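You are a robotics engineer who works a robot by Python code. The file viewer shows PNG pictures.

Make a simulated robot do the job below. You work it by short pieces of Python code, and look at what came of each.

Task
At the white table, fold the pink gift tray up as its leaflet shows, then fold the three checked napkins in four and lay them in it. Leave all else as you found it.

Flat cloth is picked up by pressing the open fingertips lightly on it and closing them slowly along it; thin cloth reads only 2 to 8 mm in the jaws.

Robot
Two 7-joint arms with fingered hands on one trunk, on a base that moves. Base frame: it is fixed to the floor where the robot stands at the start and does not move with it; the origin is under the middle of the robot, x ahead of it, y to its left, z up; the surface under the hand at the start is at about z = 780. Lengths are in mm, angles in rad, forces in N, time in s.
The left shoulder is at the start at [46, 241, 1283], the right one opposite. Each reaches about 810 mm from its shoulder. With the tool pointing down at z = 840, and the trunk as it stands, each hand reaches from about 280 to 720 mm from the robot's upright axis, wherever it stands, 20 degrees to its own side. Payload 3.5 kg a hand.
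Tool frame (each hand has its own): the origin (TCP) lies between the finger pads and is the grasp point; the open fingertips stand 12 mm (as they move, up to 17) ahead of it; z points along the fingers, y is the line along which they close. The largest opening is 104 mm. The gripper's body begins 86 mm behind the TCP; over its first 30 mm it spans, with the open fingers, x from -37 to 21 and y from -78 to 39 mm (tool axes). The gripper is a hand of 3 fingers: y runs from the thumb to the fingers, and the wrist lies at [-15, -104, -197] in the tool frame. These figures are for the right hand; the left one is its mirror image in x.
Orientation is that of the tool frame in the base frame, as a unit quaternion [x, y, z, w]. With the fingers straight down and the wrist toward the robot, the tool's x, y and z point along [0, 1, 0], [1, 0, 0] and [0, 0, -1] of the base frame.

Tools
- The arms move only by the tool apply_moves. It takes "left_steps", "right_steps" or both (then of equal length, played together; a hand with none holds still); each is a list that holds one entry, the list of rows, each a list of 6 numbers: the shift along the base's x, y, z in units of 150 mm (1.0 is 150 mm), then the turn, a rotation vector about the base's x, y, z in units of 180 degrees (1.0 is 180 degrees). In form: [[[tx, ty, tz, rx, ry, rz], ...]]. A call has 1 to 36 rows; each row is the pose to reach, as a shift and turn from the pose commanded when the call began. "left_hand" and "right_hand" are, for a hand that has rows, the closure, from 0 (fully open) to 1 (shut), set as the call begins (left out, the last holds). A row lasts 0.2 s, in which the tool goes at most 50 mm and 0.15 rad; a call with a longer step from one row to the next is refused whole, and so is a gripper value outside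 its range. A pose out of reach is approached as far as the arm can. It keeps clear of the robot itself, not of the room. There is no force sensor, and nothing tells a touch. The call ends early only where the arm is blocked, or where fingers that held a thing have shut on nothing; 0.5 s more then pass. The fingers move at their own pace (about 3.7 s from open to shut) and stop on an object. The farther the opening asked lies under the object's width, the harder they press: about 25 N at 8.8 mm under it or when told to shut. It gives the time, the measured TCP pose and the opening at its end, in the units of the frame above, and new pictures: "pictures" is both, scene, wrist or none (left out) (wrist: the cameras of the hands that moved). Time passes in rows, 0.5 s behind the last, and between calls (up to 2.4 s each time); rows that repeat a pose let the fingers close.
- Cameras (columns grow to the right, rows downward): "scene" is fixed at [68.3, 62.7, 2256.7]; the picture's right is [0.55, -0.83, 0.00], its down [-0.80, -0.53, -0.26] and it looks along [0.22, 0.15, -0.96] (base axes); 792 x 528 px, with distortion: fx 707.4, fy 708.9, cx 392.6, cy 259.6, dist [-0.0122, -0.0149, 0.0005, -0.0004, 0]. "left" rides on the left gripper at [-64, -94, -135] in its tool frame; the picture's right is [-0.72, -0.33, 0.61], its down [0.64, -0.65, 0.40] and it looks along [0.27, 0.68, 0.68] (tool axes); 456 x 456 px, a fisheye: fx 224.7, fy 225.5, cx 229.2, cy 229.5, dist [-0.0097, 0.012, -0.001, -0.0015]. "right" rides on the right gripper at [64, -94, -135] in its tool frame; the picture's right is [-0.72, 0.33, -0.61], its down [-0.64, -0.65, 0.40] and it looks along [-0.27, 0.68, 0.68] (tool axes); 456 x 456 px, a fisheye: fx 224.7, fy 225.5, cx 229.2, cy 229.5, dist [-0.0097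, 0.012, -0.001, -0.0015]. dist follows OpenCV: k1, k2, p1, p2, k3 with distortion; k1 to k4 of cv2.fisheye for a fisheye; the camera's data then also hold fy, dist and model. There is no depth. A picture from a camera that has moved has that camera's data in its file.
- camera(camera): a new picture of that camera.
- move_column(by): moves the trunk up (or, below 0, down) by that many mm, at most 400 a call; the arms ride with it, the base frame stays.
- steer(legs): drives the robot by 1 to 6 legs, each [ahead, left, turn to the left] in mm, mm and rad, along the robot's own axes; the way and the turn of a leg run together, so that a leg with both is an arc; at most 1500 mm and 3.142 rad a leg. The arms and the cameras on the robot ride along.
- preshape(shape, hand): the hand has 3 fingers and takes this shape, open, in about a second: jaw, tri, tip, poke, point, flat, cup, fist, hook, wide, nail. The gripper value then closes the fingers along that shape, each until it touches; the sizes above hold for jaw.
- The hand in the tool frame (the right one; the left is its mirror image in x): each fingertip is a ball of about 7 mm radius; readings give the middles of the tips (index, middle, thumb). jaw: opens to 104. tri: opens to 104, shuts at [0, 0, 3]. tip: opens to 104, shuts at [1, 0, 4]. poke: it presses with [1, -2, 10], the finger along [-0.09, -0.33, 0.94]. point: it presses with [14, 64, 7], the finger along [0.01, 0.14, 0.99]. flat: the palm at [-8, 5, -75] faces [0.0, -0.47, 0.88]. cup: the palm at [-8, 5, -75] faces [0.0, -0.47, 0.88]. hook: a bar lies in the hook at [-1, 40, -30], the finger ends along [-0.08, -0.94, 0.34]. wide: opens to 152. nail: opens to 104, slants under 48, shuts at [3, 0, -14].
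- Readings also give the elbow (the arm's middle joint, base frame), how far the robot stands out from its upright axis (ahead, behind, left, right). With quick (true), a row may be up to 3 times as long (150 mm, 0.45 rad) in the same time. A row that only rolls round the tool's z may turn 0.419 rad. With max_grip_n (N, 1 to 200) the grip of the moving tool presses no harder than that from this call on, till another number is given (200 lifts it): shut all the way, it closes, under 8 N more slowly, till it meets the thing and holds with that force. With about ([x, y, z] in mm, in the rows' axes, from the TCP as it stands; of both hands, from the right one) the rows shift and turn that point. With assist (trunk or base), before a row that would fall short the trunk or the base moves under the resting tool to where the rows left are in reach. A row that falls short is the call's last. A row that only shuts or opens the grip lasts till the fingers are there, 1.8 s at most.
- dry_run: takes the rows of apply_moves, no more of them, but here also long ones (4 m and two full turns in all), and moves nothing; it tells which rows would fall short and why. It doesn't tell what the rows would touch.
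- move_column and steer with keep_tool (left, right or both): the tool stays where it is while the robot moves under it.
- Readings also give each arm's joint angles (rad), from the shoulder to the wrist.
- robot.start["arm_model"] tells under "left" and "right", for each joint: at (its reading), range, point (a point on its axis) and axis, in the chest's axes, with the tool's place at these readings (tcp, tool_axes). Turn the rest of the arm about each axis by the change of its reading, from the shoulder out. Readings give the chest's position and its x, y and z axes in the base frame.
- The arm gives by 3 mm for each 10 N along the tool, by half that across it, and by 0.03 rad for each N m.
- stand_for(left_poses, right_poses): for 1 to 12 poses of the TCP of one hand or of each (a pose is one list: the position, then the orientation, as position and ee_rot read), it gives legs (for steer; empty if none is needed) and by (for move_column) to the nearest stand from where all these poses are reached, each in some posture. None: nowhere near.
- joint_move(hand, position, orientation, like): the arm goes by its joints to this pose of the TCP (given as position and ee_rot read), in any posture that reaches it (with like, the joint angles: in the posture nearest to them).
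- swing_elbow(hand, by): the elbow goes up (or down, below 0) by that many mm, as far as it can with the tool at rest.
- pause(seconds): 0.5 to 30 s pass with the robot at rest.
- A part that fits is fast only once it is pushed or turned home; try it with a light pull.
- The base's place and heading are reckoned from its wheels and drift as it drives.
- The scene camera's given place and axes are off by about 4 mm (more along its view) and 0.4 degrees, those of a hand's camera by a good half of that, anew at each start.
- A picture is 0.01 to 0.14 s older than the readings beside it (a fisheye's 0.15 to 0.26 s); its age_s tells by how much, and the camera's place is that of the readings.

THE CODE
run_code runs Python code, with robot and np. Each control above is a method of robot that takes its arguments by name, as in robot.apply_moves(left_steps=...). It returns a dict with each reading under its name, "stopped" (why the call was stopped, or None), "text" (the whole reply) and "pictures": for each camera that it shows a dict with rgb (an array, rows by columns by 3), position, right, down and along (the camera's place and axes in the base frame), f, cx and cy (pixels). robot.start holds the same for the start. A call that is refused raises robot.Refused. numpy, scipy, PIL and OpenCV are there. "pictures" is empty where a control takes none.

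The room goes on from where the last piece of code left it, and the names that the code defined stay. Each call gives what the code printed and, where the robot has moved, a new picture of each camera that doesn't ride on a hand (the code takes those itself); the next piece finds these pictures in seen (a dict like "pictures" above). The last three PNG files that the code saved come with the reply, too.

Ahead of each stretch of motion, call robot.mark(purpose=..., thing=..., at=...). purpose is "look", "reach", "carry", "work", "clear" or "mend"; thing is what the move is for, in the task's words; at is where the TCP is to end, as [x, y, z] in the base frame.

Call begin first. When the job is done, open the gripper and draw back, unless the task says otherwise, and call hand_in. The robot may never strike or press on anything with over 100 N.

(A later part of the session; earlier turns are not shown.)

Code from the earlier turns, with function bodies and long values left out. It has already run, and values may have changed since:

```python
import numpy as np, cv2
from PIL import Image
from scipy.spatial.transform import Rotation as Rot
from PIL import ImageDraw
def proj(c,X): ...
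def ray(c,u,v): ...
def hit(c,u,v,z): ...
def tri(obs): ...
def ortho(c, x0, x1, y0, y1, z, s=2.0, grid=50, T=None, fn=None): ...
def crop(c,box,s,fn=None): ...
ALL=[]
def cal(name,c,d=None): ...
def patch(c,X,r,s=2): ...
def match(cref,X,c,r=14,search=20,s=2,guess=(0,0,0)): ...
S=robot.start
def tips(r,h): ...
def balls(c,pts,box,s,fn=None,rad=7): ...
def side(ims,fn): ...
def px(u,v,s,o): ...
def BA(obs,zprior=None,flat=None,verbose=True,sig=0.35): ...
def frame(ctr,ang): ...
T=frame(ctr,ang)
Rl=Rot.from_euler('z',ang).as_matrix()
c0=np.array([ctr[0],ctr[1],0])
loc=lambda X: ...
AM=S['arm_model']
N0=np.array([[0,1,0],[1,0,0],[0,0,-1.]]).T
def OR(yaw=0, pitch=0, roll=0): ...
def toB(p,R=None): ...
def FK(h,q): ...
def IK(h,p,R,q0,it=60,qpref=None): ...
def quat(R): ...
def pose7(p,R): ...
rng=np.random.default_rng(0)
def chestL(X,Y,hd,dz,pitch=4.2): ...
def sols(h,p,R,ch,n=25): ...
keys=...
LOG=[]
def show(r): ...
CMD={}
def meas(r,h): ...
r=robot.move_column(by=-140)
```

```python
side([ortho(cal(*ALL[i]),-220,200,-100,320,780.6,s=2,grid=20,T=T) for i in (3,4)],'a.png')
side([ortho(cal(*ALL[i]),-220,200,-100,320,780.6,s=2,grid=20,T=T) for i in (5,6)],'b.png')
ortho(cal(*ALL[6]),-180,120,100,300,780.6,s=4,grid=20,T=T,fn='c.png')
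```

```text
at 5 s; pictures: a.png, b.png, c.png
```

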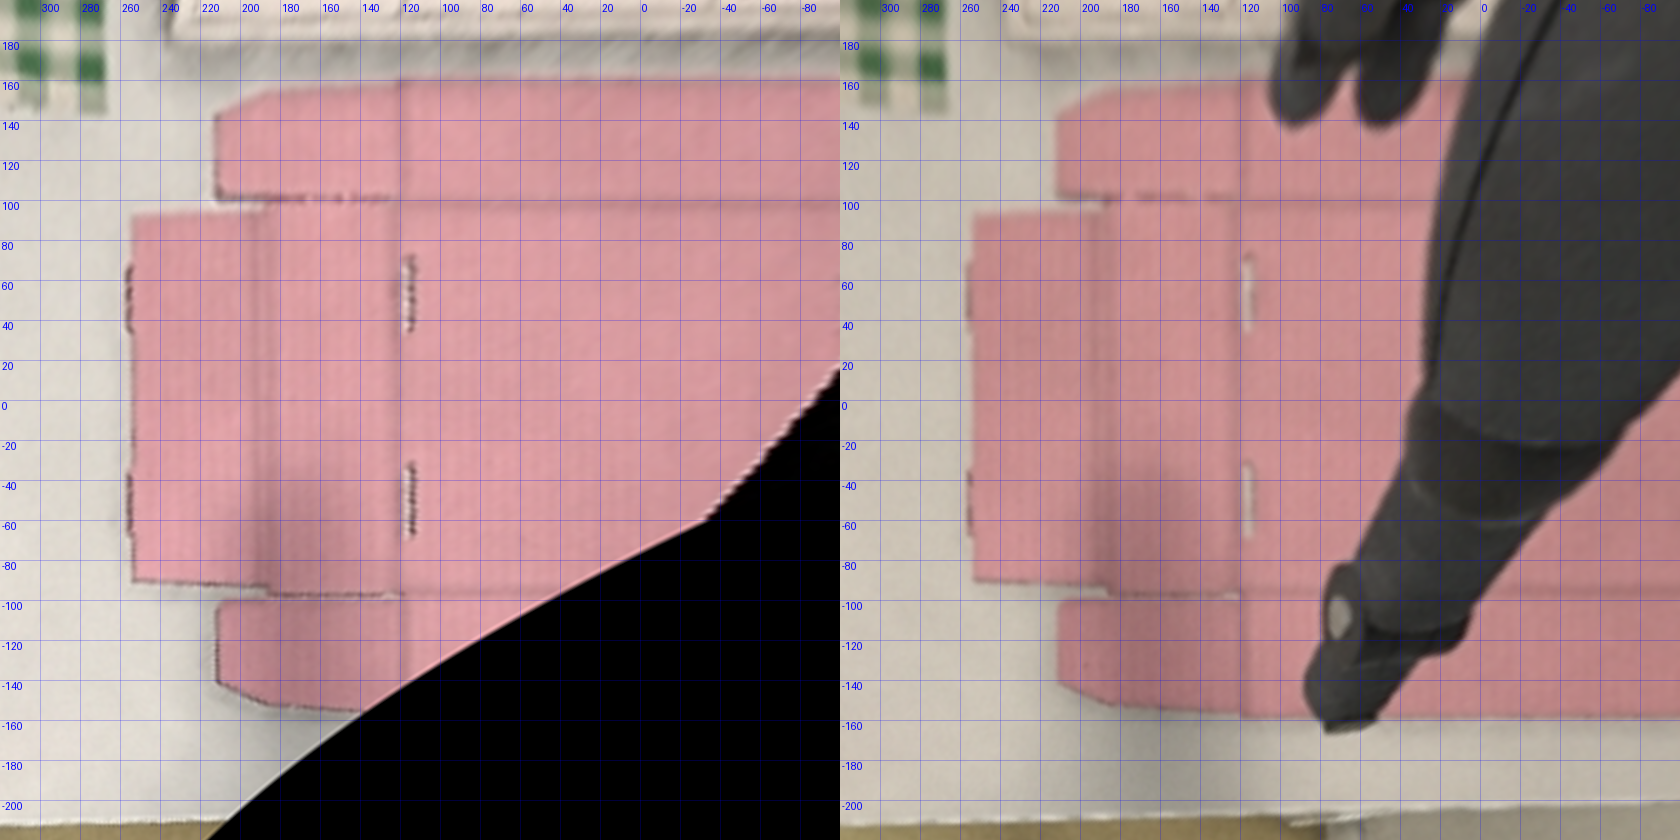

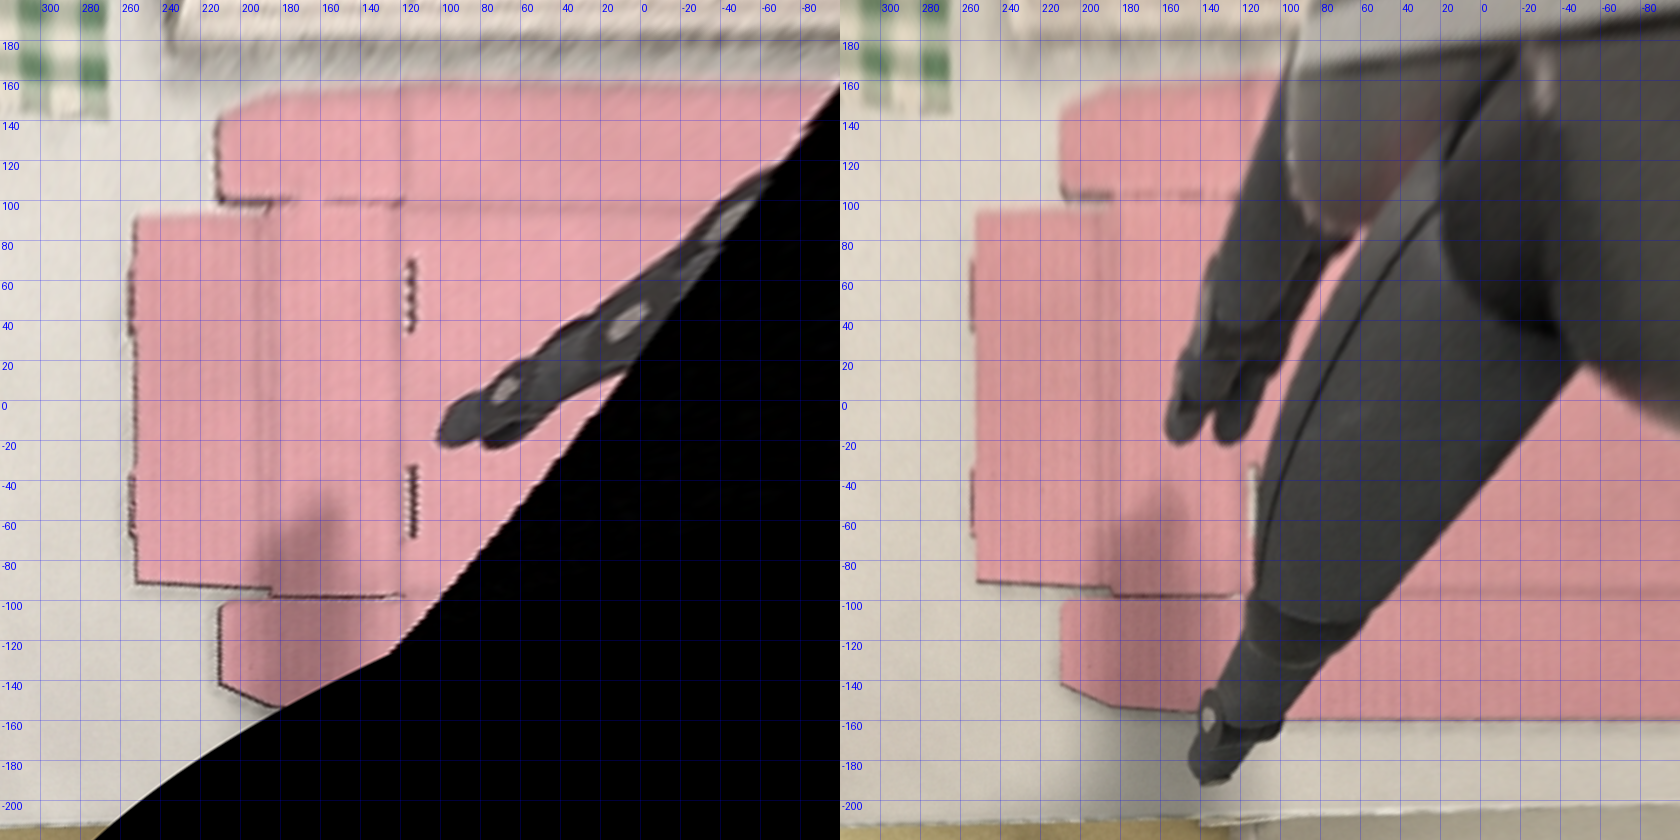

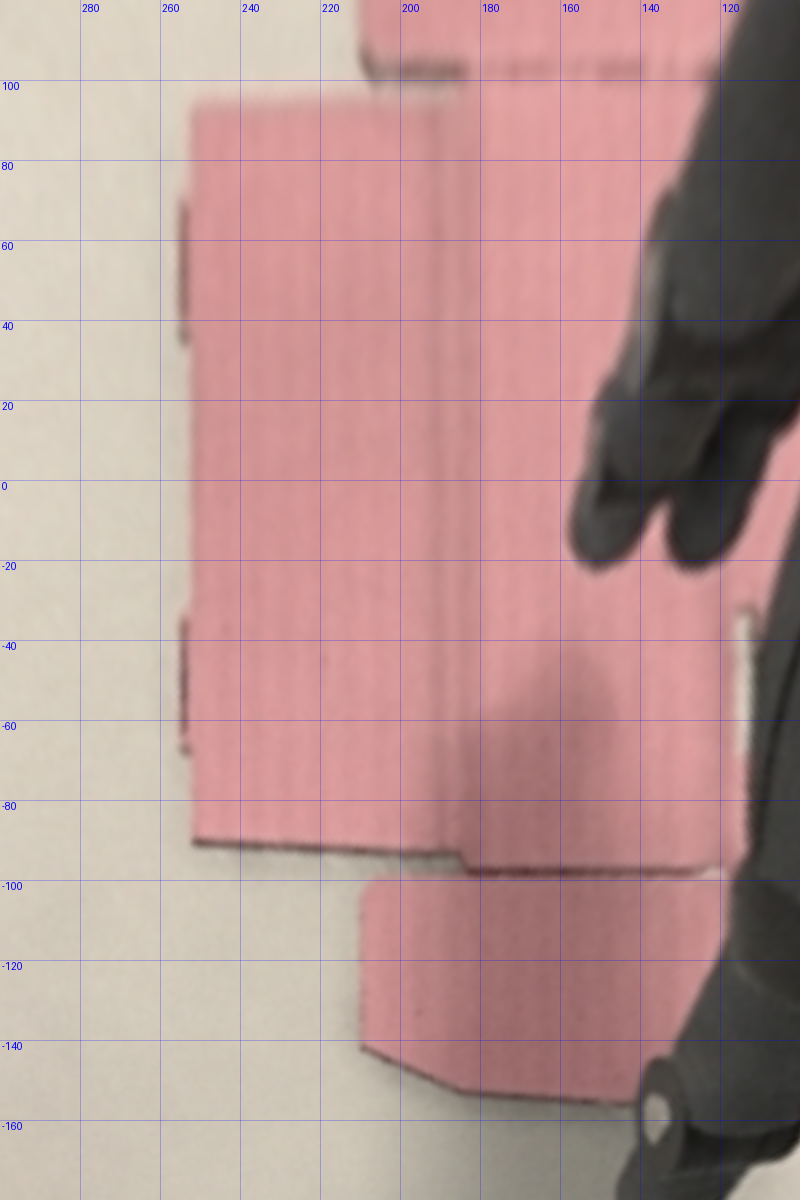

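```python
from scipy.spatial.transform import Slerp
from scipy.interpolate import PchipInterpolator, CubicSpline
for h in ['left','right']: CMD[h]=meas(r,h)
def path(h,wps,v=200.,w=0.6,n=None,start=None,ease=True,smooth=True):
    st=start or CMD[h]
    ps=[np.array(st[0],float)];Rs=[st[1]]
    for wp in wps:
        if isinstance(wp,tuple) and len(wp)==2: p,R=wp
        else: p,R=wp,None
        ps.append(np.array(p,float));Rs.append(Rs[-1] if R is None else R)
    ps=np.array(ps);RR=Rot.from_matrix(np.array(Rs))
    dt=[max(np.linalg.norm(ps[i+1]-ps[i])/v,(RR[i+1]*RR[i].inv()).magnitude()/w,1e-3) for i in range(len(ps)-1)]
    t=np.r_[0,np.cumsum(dt)]
    if smooth and len(ps)>2:
        f=PchipInterpolator(t,ps)
    else:
        f=lambda x:np.stack([np.interp(x,t,ps[:,k]) for k in range(3)],-1)
    sl=Slerp(t,RR)
    auto=n is None
    if auto: n=max(1,int(np.ceil(t[-1]/0.2))+(1 if ease and t[-1]>0.3 else 0))
    while True:
        wgt=np.ones(n)
        if ease and n>=3: wgt[0]=wgt[-1]=0.5
        s=np.clip(np.cumsum(wgt)/wgt.sum()*t[-1],0,t[-1])
        out=[(f(x),sl(x).as_matrix()) for x in s]
        pp=np.array([ps[0]]+[o[0] for o in out]);r2=Rot.from_matrix(np.array([Rs[0]]+[o[1] for o in out]))
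        if np.linalg.norm(np.diff(pp,axis=0),axis=1).max()<49 and (r2[1:]*r2[:-1].inv()).magnitude().max()<0.147: return out
        n+=1
def rows(h,poses):
    p0,R0=CMD[h];out=[]
    for p,R in poses:
        out.append([float(x) for x in np.r_[Rl@(np.array(p)-p0)/150,Rl@Rot.from_matrix(R@R0.T).as_rotvec()/np.pi]])
    return out
def pad(L,Rr):
    n=max(len(L or []),len(Rr or []))
    f=lambda a: None if not a else list(a)+[a[-1]]*(n-len(a))
    return f(L),f(Rr),n
def dry(L=None,R=None):
    L,R,n=pad(L,R);kw={}
    idx=list(range(n)) if n<=36 else list(np.linspace(0,n-1,36).round().astype(int))
    if L:kw['left_steps']=[rows('left',[L[i] for i in idx])]
    if R:kw['right_steps']=[rows('right',[R[i] for i in idx])]
    t=robot.dry_run(**kw)['text']
    print('DRY:',' | '.join(l for l in t.split('\n') if 'fingertips at the last' not in l))
    return 'fall short' not in t or 'no row' in t
def go(L=None,R=None,lh=None,rh=None,quiet=False,**kw0):
    global last
    L,R,n=pad(L,R)
    for a in range(0,n,36):
        kw=dict(kw0)
        if L:
            kw['left_steps']=[rows('left',L[a:a+36])]
            if lh is not None and a==0:kw['left_hand']=float(lh)
        if R:
            kw['right_steps']=[rows('right',R[a:a+36])]
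            if rh is not None and a==0:kw['right_hand']=float(rh)
        r=robot.apply_moves(**kw);last=r
        if L:CMD['left']=(np.array(L[a:a+36][-1][0],float),L[a:a+36][-1][1])
        if R:CMD['right']=(np.array(R[a:a+36][-1][0],float),R[a:a+36][-1][1])
        if r['stopped'] or 'short' in r['text']:
            print('!!!!',r['text']);show(r);raise RuntimeError('stopped')
    if not quiet: show(r)
    else: LOG.append(r)
    return r
def mark(pu,th,p): robot.mark(purpose=pu,thing=th,at=[float(round(x,1)) for x in toB(p)])
def snap(*cs):
    o=[]
    for c in cs:
        p=robot.camera(camera=c)['pictures'][c];ALL.append((c,p));o.append(cal(c,p))
    return o if len(o)>1 else o[0]
def big(c,s=1.8): return Image.fromarray(c['rgb']).resize((int(c['rgb'].shape[1]*s),int(c['rgb'].shape[0]*s)),Image.BICUBIC)
Rp=path('right',[([3,-38,815],OR(90))])
Lp=path('left',[([100,295,860],OR(0))],n=len(Rp))
dry(Lp,Rp)
```

```text
DRY: every row is in reach
at 5 s; pictures: scene
```

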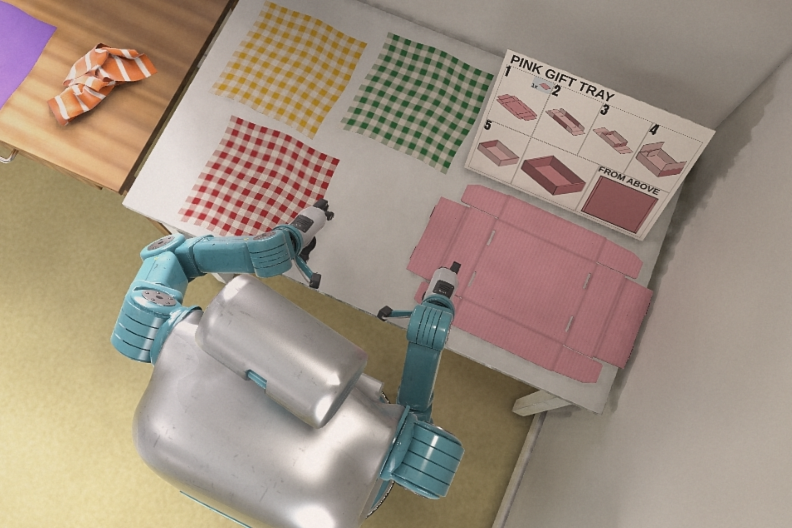

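```python
mark('reach','pink gift tray',[3,-38,815])
r=robot.preshape(shape='nail',hand='left');print(r['left_fingertips'])
r=go(Lp,Rp,lh=1-36/104,rh=1-60/104)
print(r['left_fingertips'],r['right_fingertips'])
cl,cr=snap('left','right')
side([big(cl),big(cr)],'a.png')
balls(cl,tips(r,'left'),(170,190,300,320),9,'b.png')
```

```text
[[0.8, 58.5, 2.1], [9.2, -4.4, -45.9], [-0.2, -59.4, 1.7]]
L p [100.3 295.  859.2] ypr [0.1 0.1 0.1] gap 35.8 nail elbow [-177.  519.  988.] q [ 1.17 -0.03 -0.94  1.27  0.25 -1.5   0.89]
    off [ 0.3  0.  -0.8] tips [[125.1, 293.4, 873.0], [96.3, 304.9, 907.0], [74.2, 292.5, 873.9]]
R p [  3.1 -38.5 814.6] ypr [89.9  0.1 -0.2] gap 59.2 jaw elbow [-255. -102.  964.] q [ 0.86  0.62 -0.18  1.18  1.28 -1.82 -1.48]
    off [ 0.1 -0.5 -0.4] tips [[-3.0, -1.8, 810.4], [14.1, -1.3, 810.9], [3.0, -75.7, 811.6]]
t 9.5 stopped None chest [-455.  309. 1144.] pitch 10.5 base [-31.0, 233.0, 0.146]
[[-1.7, 24.9, -13.8], [9.9, -3.9, -47.8], [-2.4, -26.0, -14.7]] [[6.2, 36.6, 4.2], [-10.9, 37.2, 3.8], [0.1, -37.2, 2.9]]
at 9 s; pictures: scene, a.png, b.png
```

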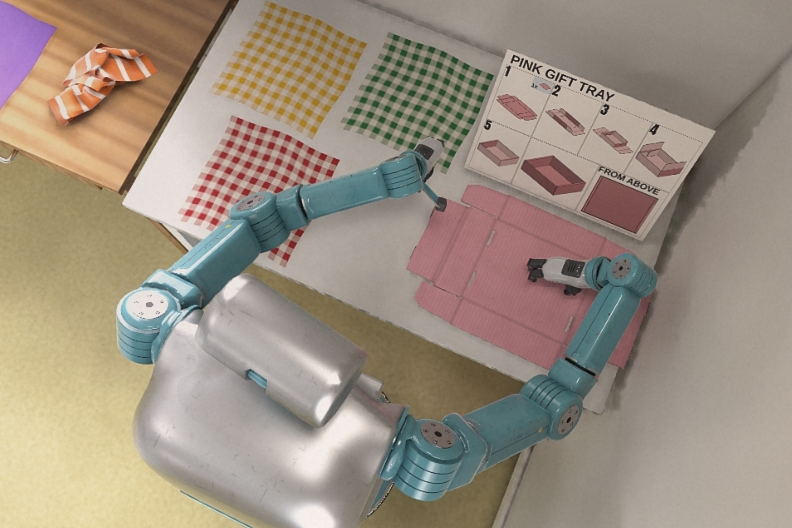

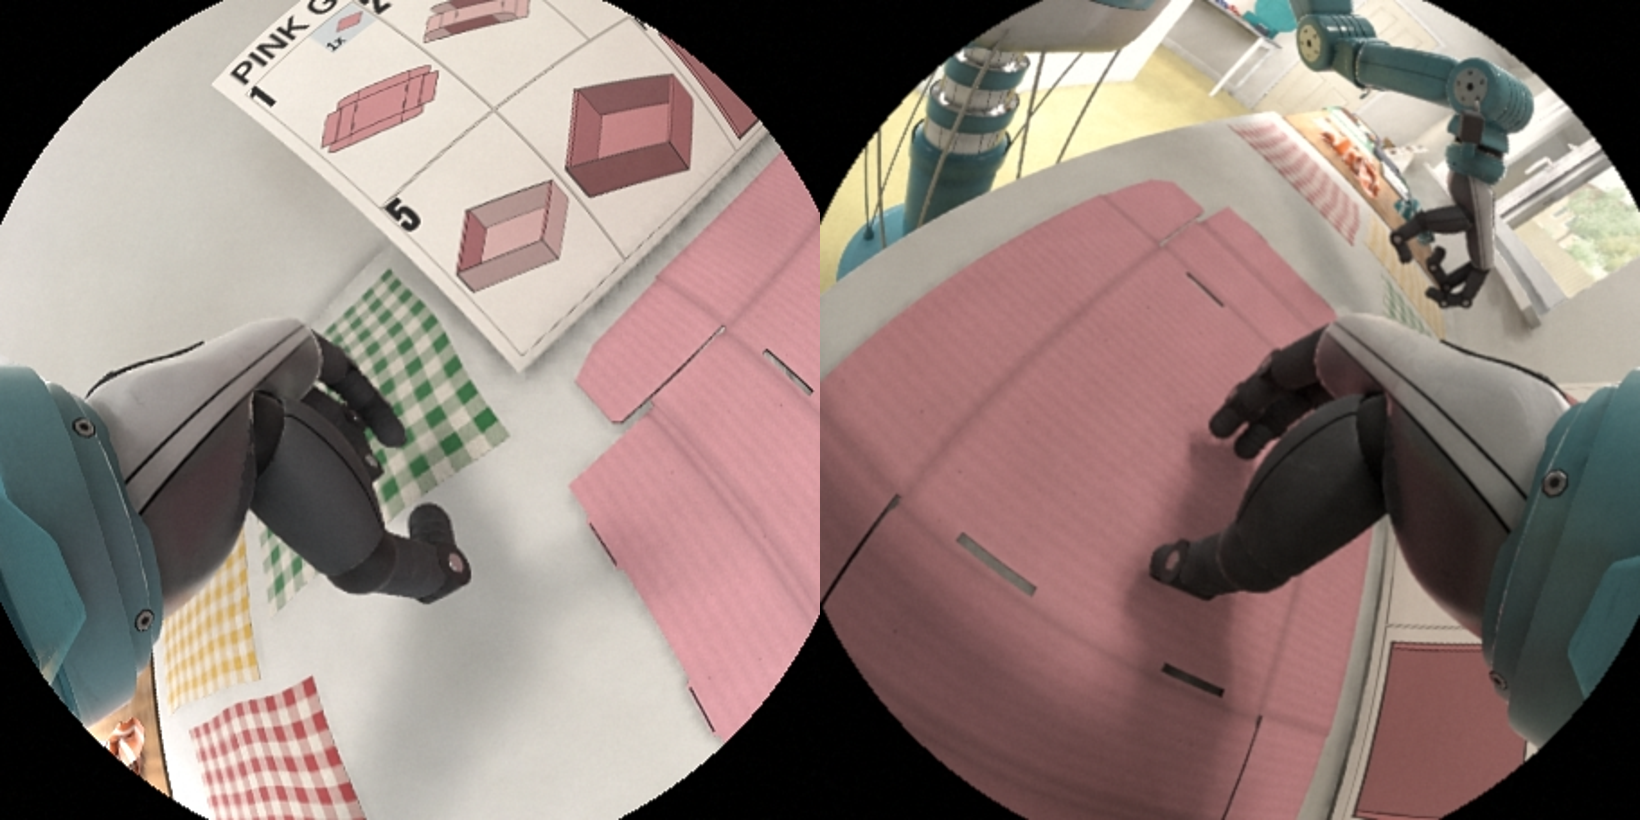

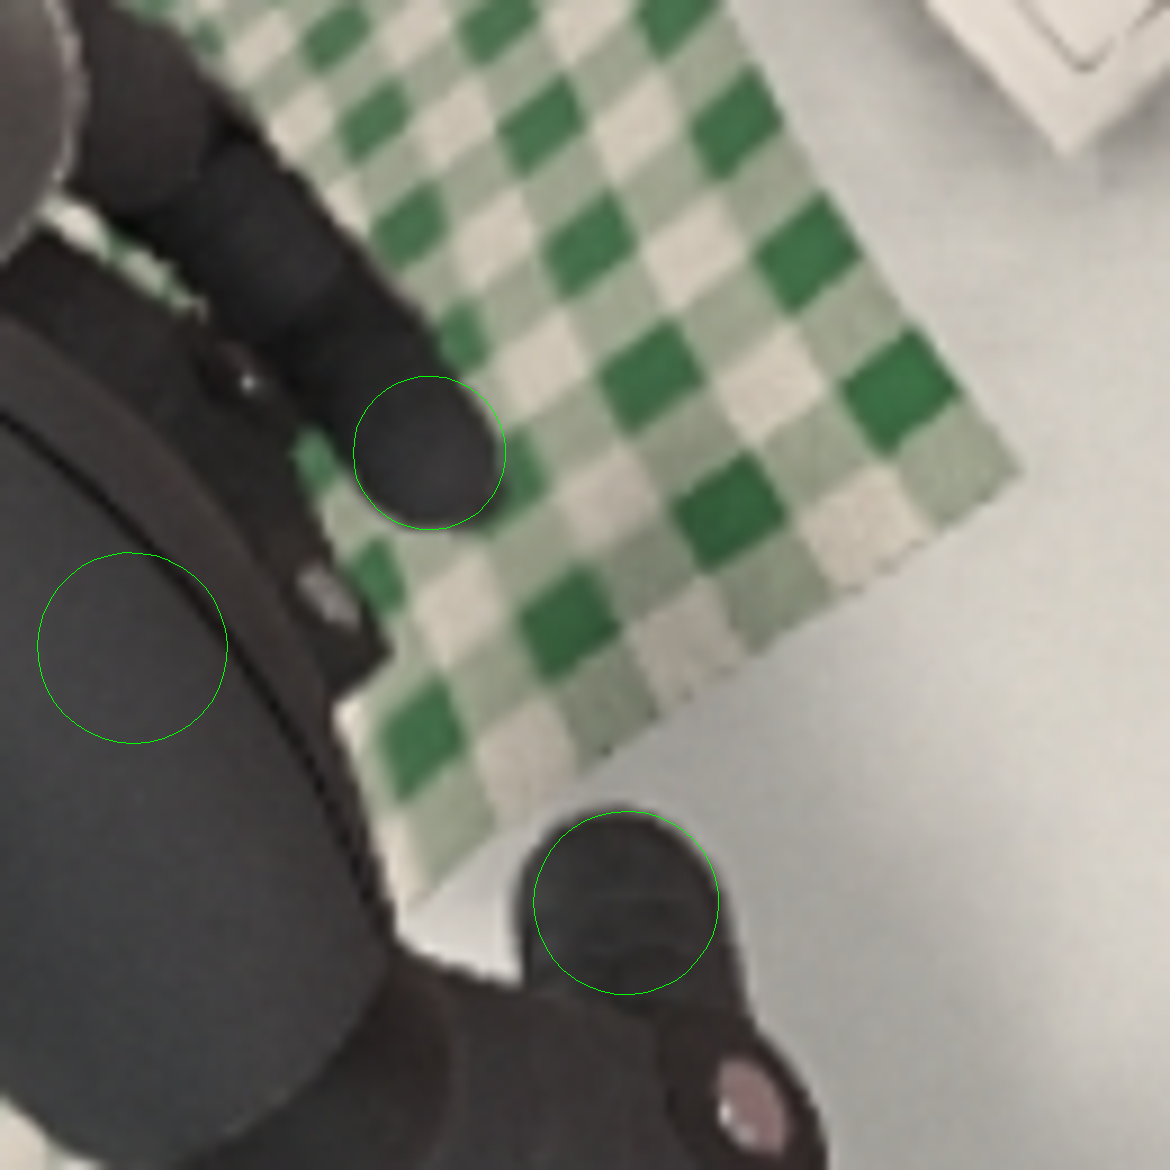

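```python
def plane(c,o,ex,ey,w,h,s=4,grid=10,fn=None,pts=None):
    # view on the plane through o (L frame): ex to the right, ey up; w,h = (min,max) ranges
    o,ex,ey=[np.array(a,float) for a in (o,ex,ey)]
    a=w[0]+np.arange(int((w[1]-w[0])*s))/s; b=h[1]-np.arange(int((h[1]-h[0])*s))/s
    A,B=np.meshgrid(a,b); W=toB(o+A[...,None]*ex+B[...,None]*ey)
    uv=proj(c,W).astype(np.float32)
    im=Image.fromarray(cv2.remap(c['rgb'],uv[...,0],uv[...,1],cv2.INTER_CUBIC)); d=ImageDraw.Draw(im,'RGBA')
    for x in np.arange(np.ceil(w[0]/grid)*grid,w[1],grid): d.line([((x-w[0])*s,0),((x-w[0])*s,im.height)],fill=(0,120,255,70)); d.text(((x-w[0])*s+2,2),'%d'%x,fill=(0,0,255,255))
    for y in np.arange(np.ceil(h[0]/grid)*grid,h[1],grid): d.line([(0,(h[1]-y)*s),(im.width,(h[1]-y)*s)],fill=(0,120,255,70)); d.text((2,(h[1]-y)*s),'%d'%y,fill=(0,0,255,255))
    for p in (pts if pts is not None else []):
        x=((p-o)@ex-w[0])*s;y=(h[1]-(p-o)@ey)*s;d.ellipse([x-7*s,y-7*s,x+7*s,y+7*s],outline=(0,255,0,255))
    if fn: im.save(fn)
    return im
plane(cr,meas(r,'left')[0]+[0,-2,0],[1,0,0],[0,0,1],(-100,100),(-20,160),s=5,fn='a.png',pts=loc(tips(r,'left')))
ortho(cr,-200,200,-160,280,780.6,s=3,grid=20,T=T,fn='b.png')
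ortho(cl,-20,200,80,320,780.6,s=4,grid=20,T=T,fn='c.png')
```

```text
at 9 s; pictures: a.png, b.png, c.png
```

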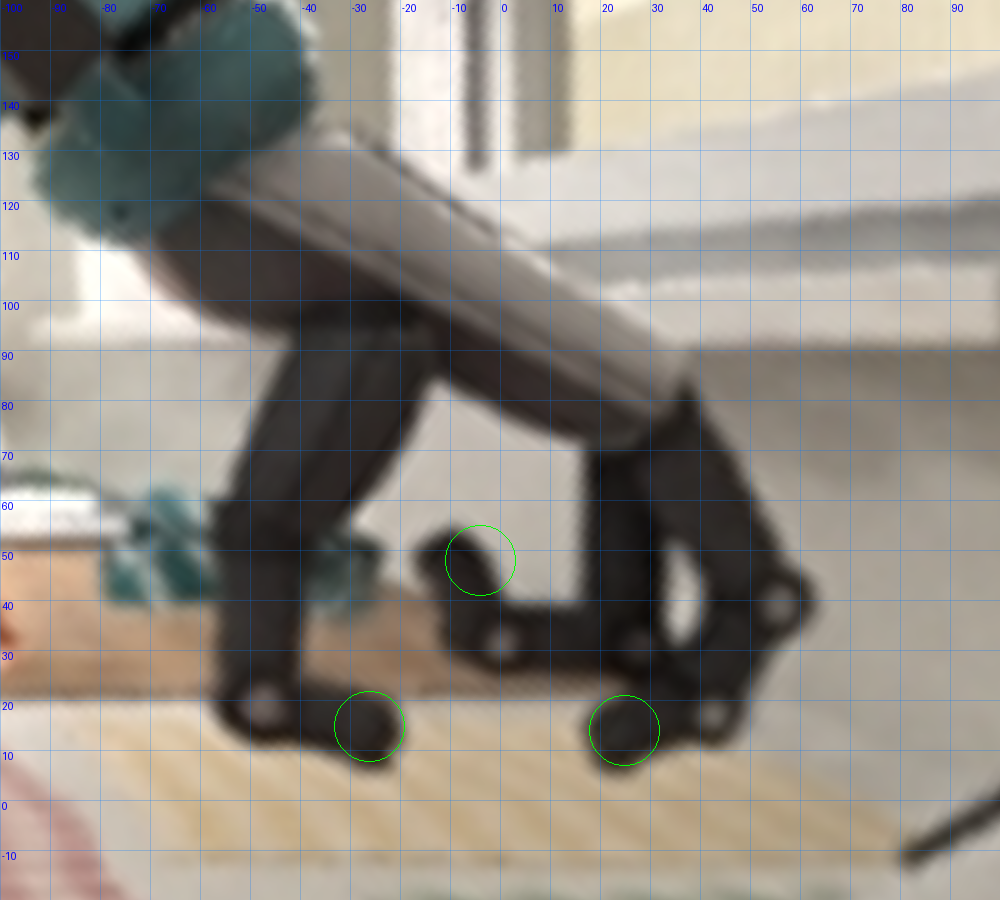

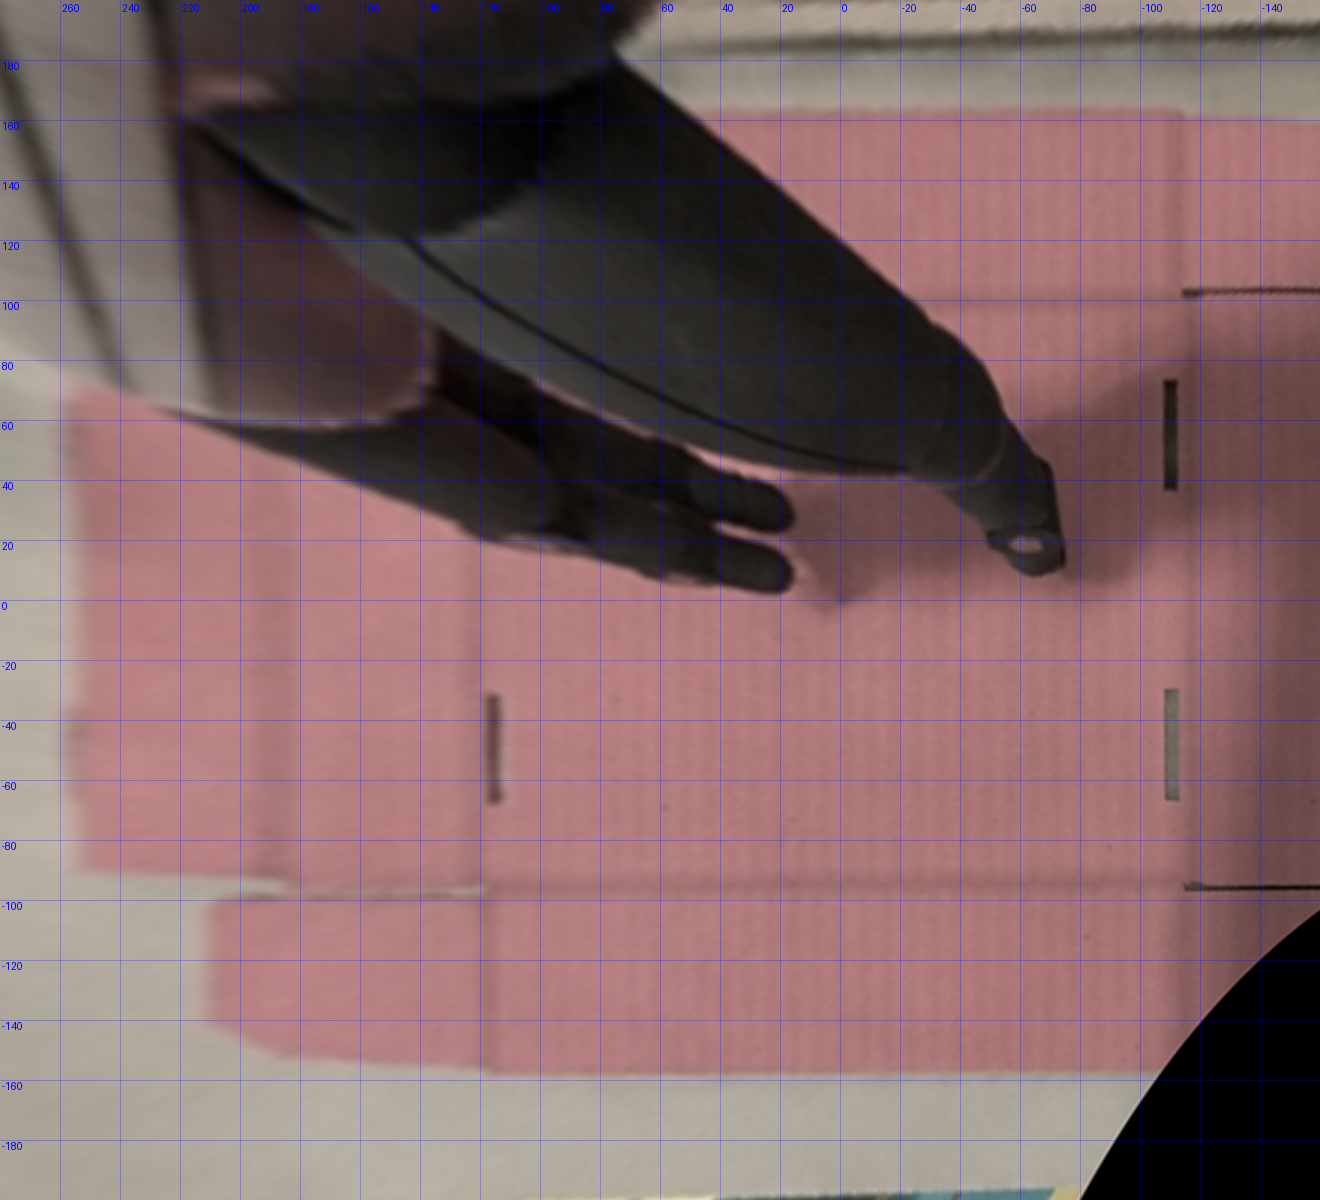

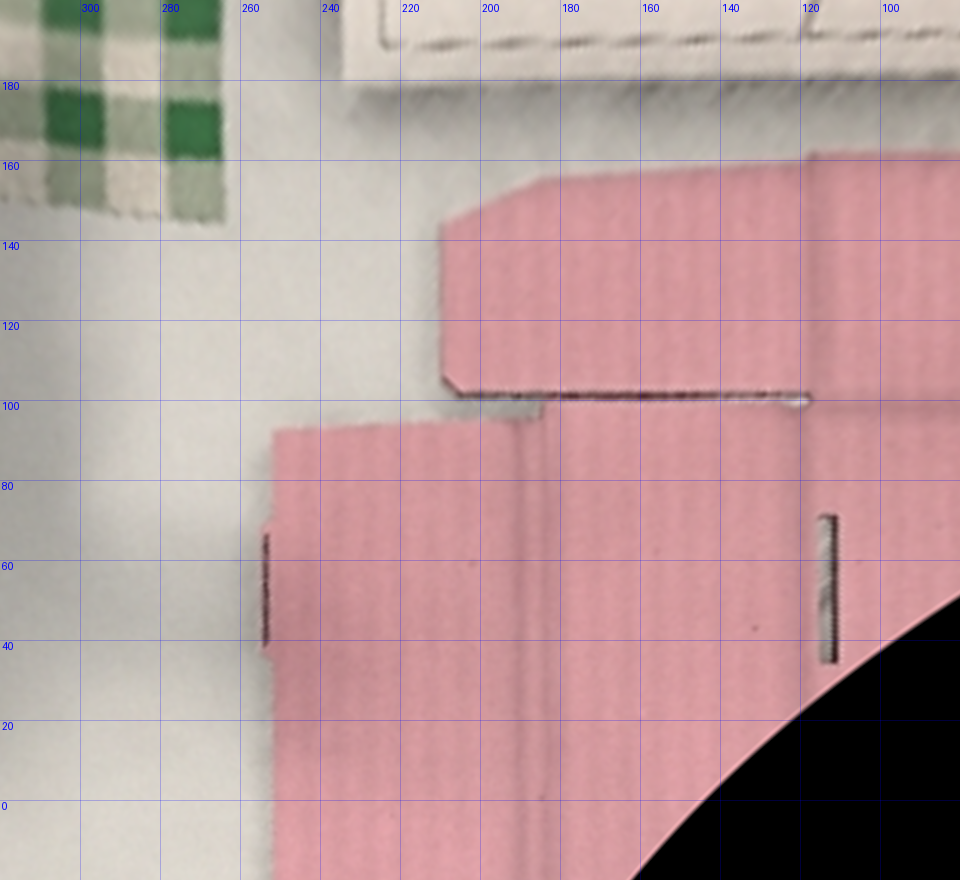

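```python
mark('reach','pink gift tray',[3,-38,788])
r=go(R=path('right',[([3,-38,795],OR(90,-0.7)),([3,-38,788],OR(90,-0.7))],n=4))
print(r['right_fingertips'])
```

```text
L p [ 99.3 295.4 860. ] ypr [ 0.1  0.2 -0. ] gap 35.8 nail elbow [-177.  519.  988.] q [ 1.16 -0.03 -0.94  1.27  0.25 -1.49  0.89]
    off [-0.7  0.4  0. ] tips [[124.2, 293.7, 873.9], [95.2, 305.3, 907.8], [73.3, 292.9, 874.6]]
R p [  3.  -37.6 793.9] ypr [90.  -0.3 -0.3] gap 58.9 jaw elbow [-258.  -99.  960.] q [ 0.84  0.61 -0.19  1.14  1.26 -1.78 -1.53]
    off [-0.   0.4  5.9] tips [[-3.2, -1.0, 789.5], [13.8, -0.6, 791.3], [2.9, -74.8, 791.2]]
t 10.5 stopped None chest [-456.  309. 1145.] pitch 10.4 base [-31.0, 233.0, 0.146]
[[6.2, 36.6, 4.2], [-10.8, 37.0, 2.5], [0.1, -37.2, 2.9]]
at 10 s; pictures: scene
```

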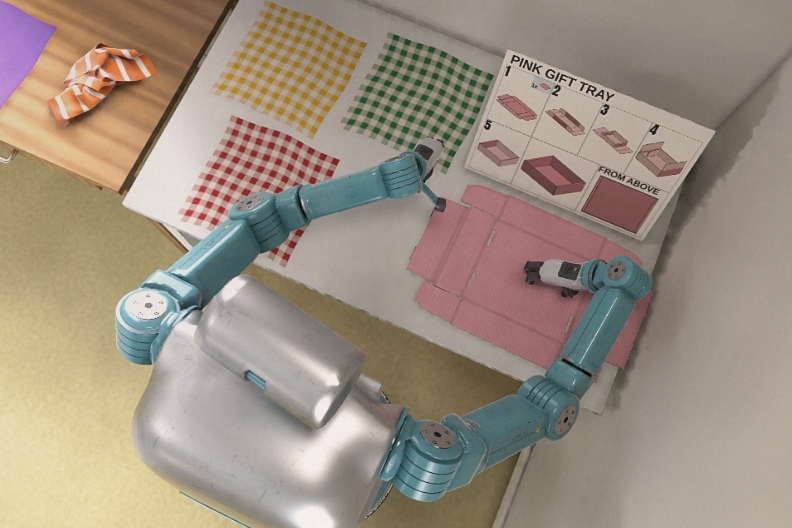

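```python
mark('carry','pink gift tray',[-29,160,790])
Rp=path('right',[([-17,-15,790.5],OR(90,-0.7)),([-29,30,790.5],OR(90,-0.7)),([-29,160,790.5],OR(89.5,-0.7))],v=130)
if dry(None,Rp): r=go(R=Rp)
cl,cr=snap('left','right')
side([big(cl),big(cr)],'a.png')
ortho(cl,-60,180,160,480,783,s=4,grid=20,T=T,fn='b.png')
plane(cr,meas(r,'left')[0]+[0,-2,0],[1,0,0],[0,0,1],(-70,70),(-10,70),s=9,fn='c.png',pts=loc(tips(r,'left')))
```

```text
DRY: every row is in reach
L p [ 99.6 294.9 859.6] ypr [0.1 0.1 0.1] gap 35.8 nail elbow [-177.  519.  988.] q [ 1.17 -0.03 -0.94  1.27  0.25 -1.5   0.89]
    off [-0.4 -0.1 -0.4] tips [[124.5, 293.3, 873.4], [95.6, 304.7, 907.4], [73.6, 292.4, 874.3]]
R p [-28.3 158.8 794.3] ypr [89.4 -0.6 -0.1] gap 60.3 jaw elbow [-267.  -29.  907.] q [ 0.7   0.36 -0.35  1.61  1.11 -1.68 -1.03]
    off [ 0.7 -1.2  3.8] tips [[-34.1, 195.4, 789.7], [-17.1, 195.6, 791.4], [-28.8, 121.5, 791.8]]
t 12.6 stopped None chest [-455.  308. 1144.] pitch 10.5 base [-31.0, 233.0, 0.146]
at 13 s; pictures: scene, a.png, b.png, c.png
```

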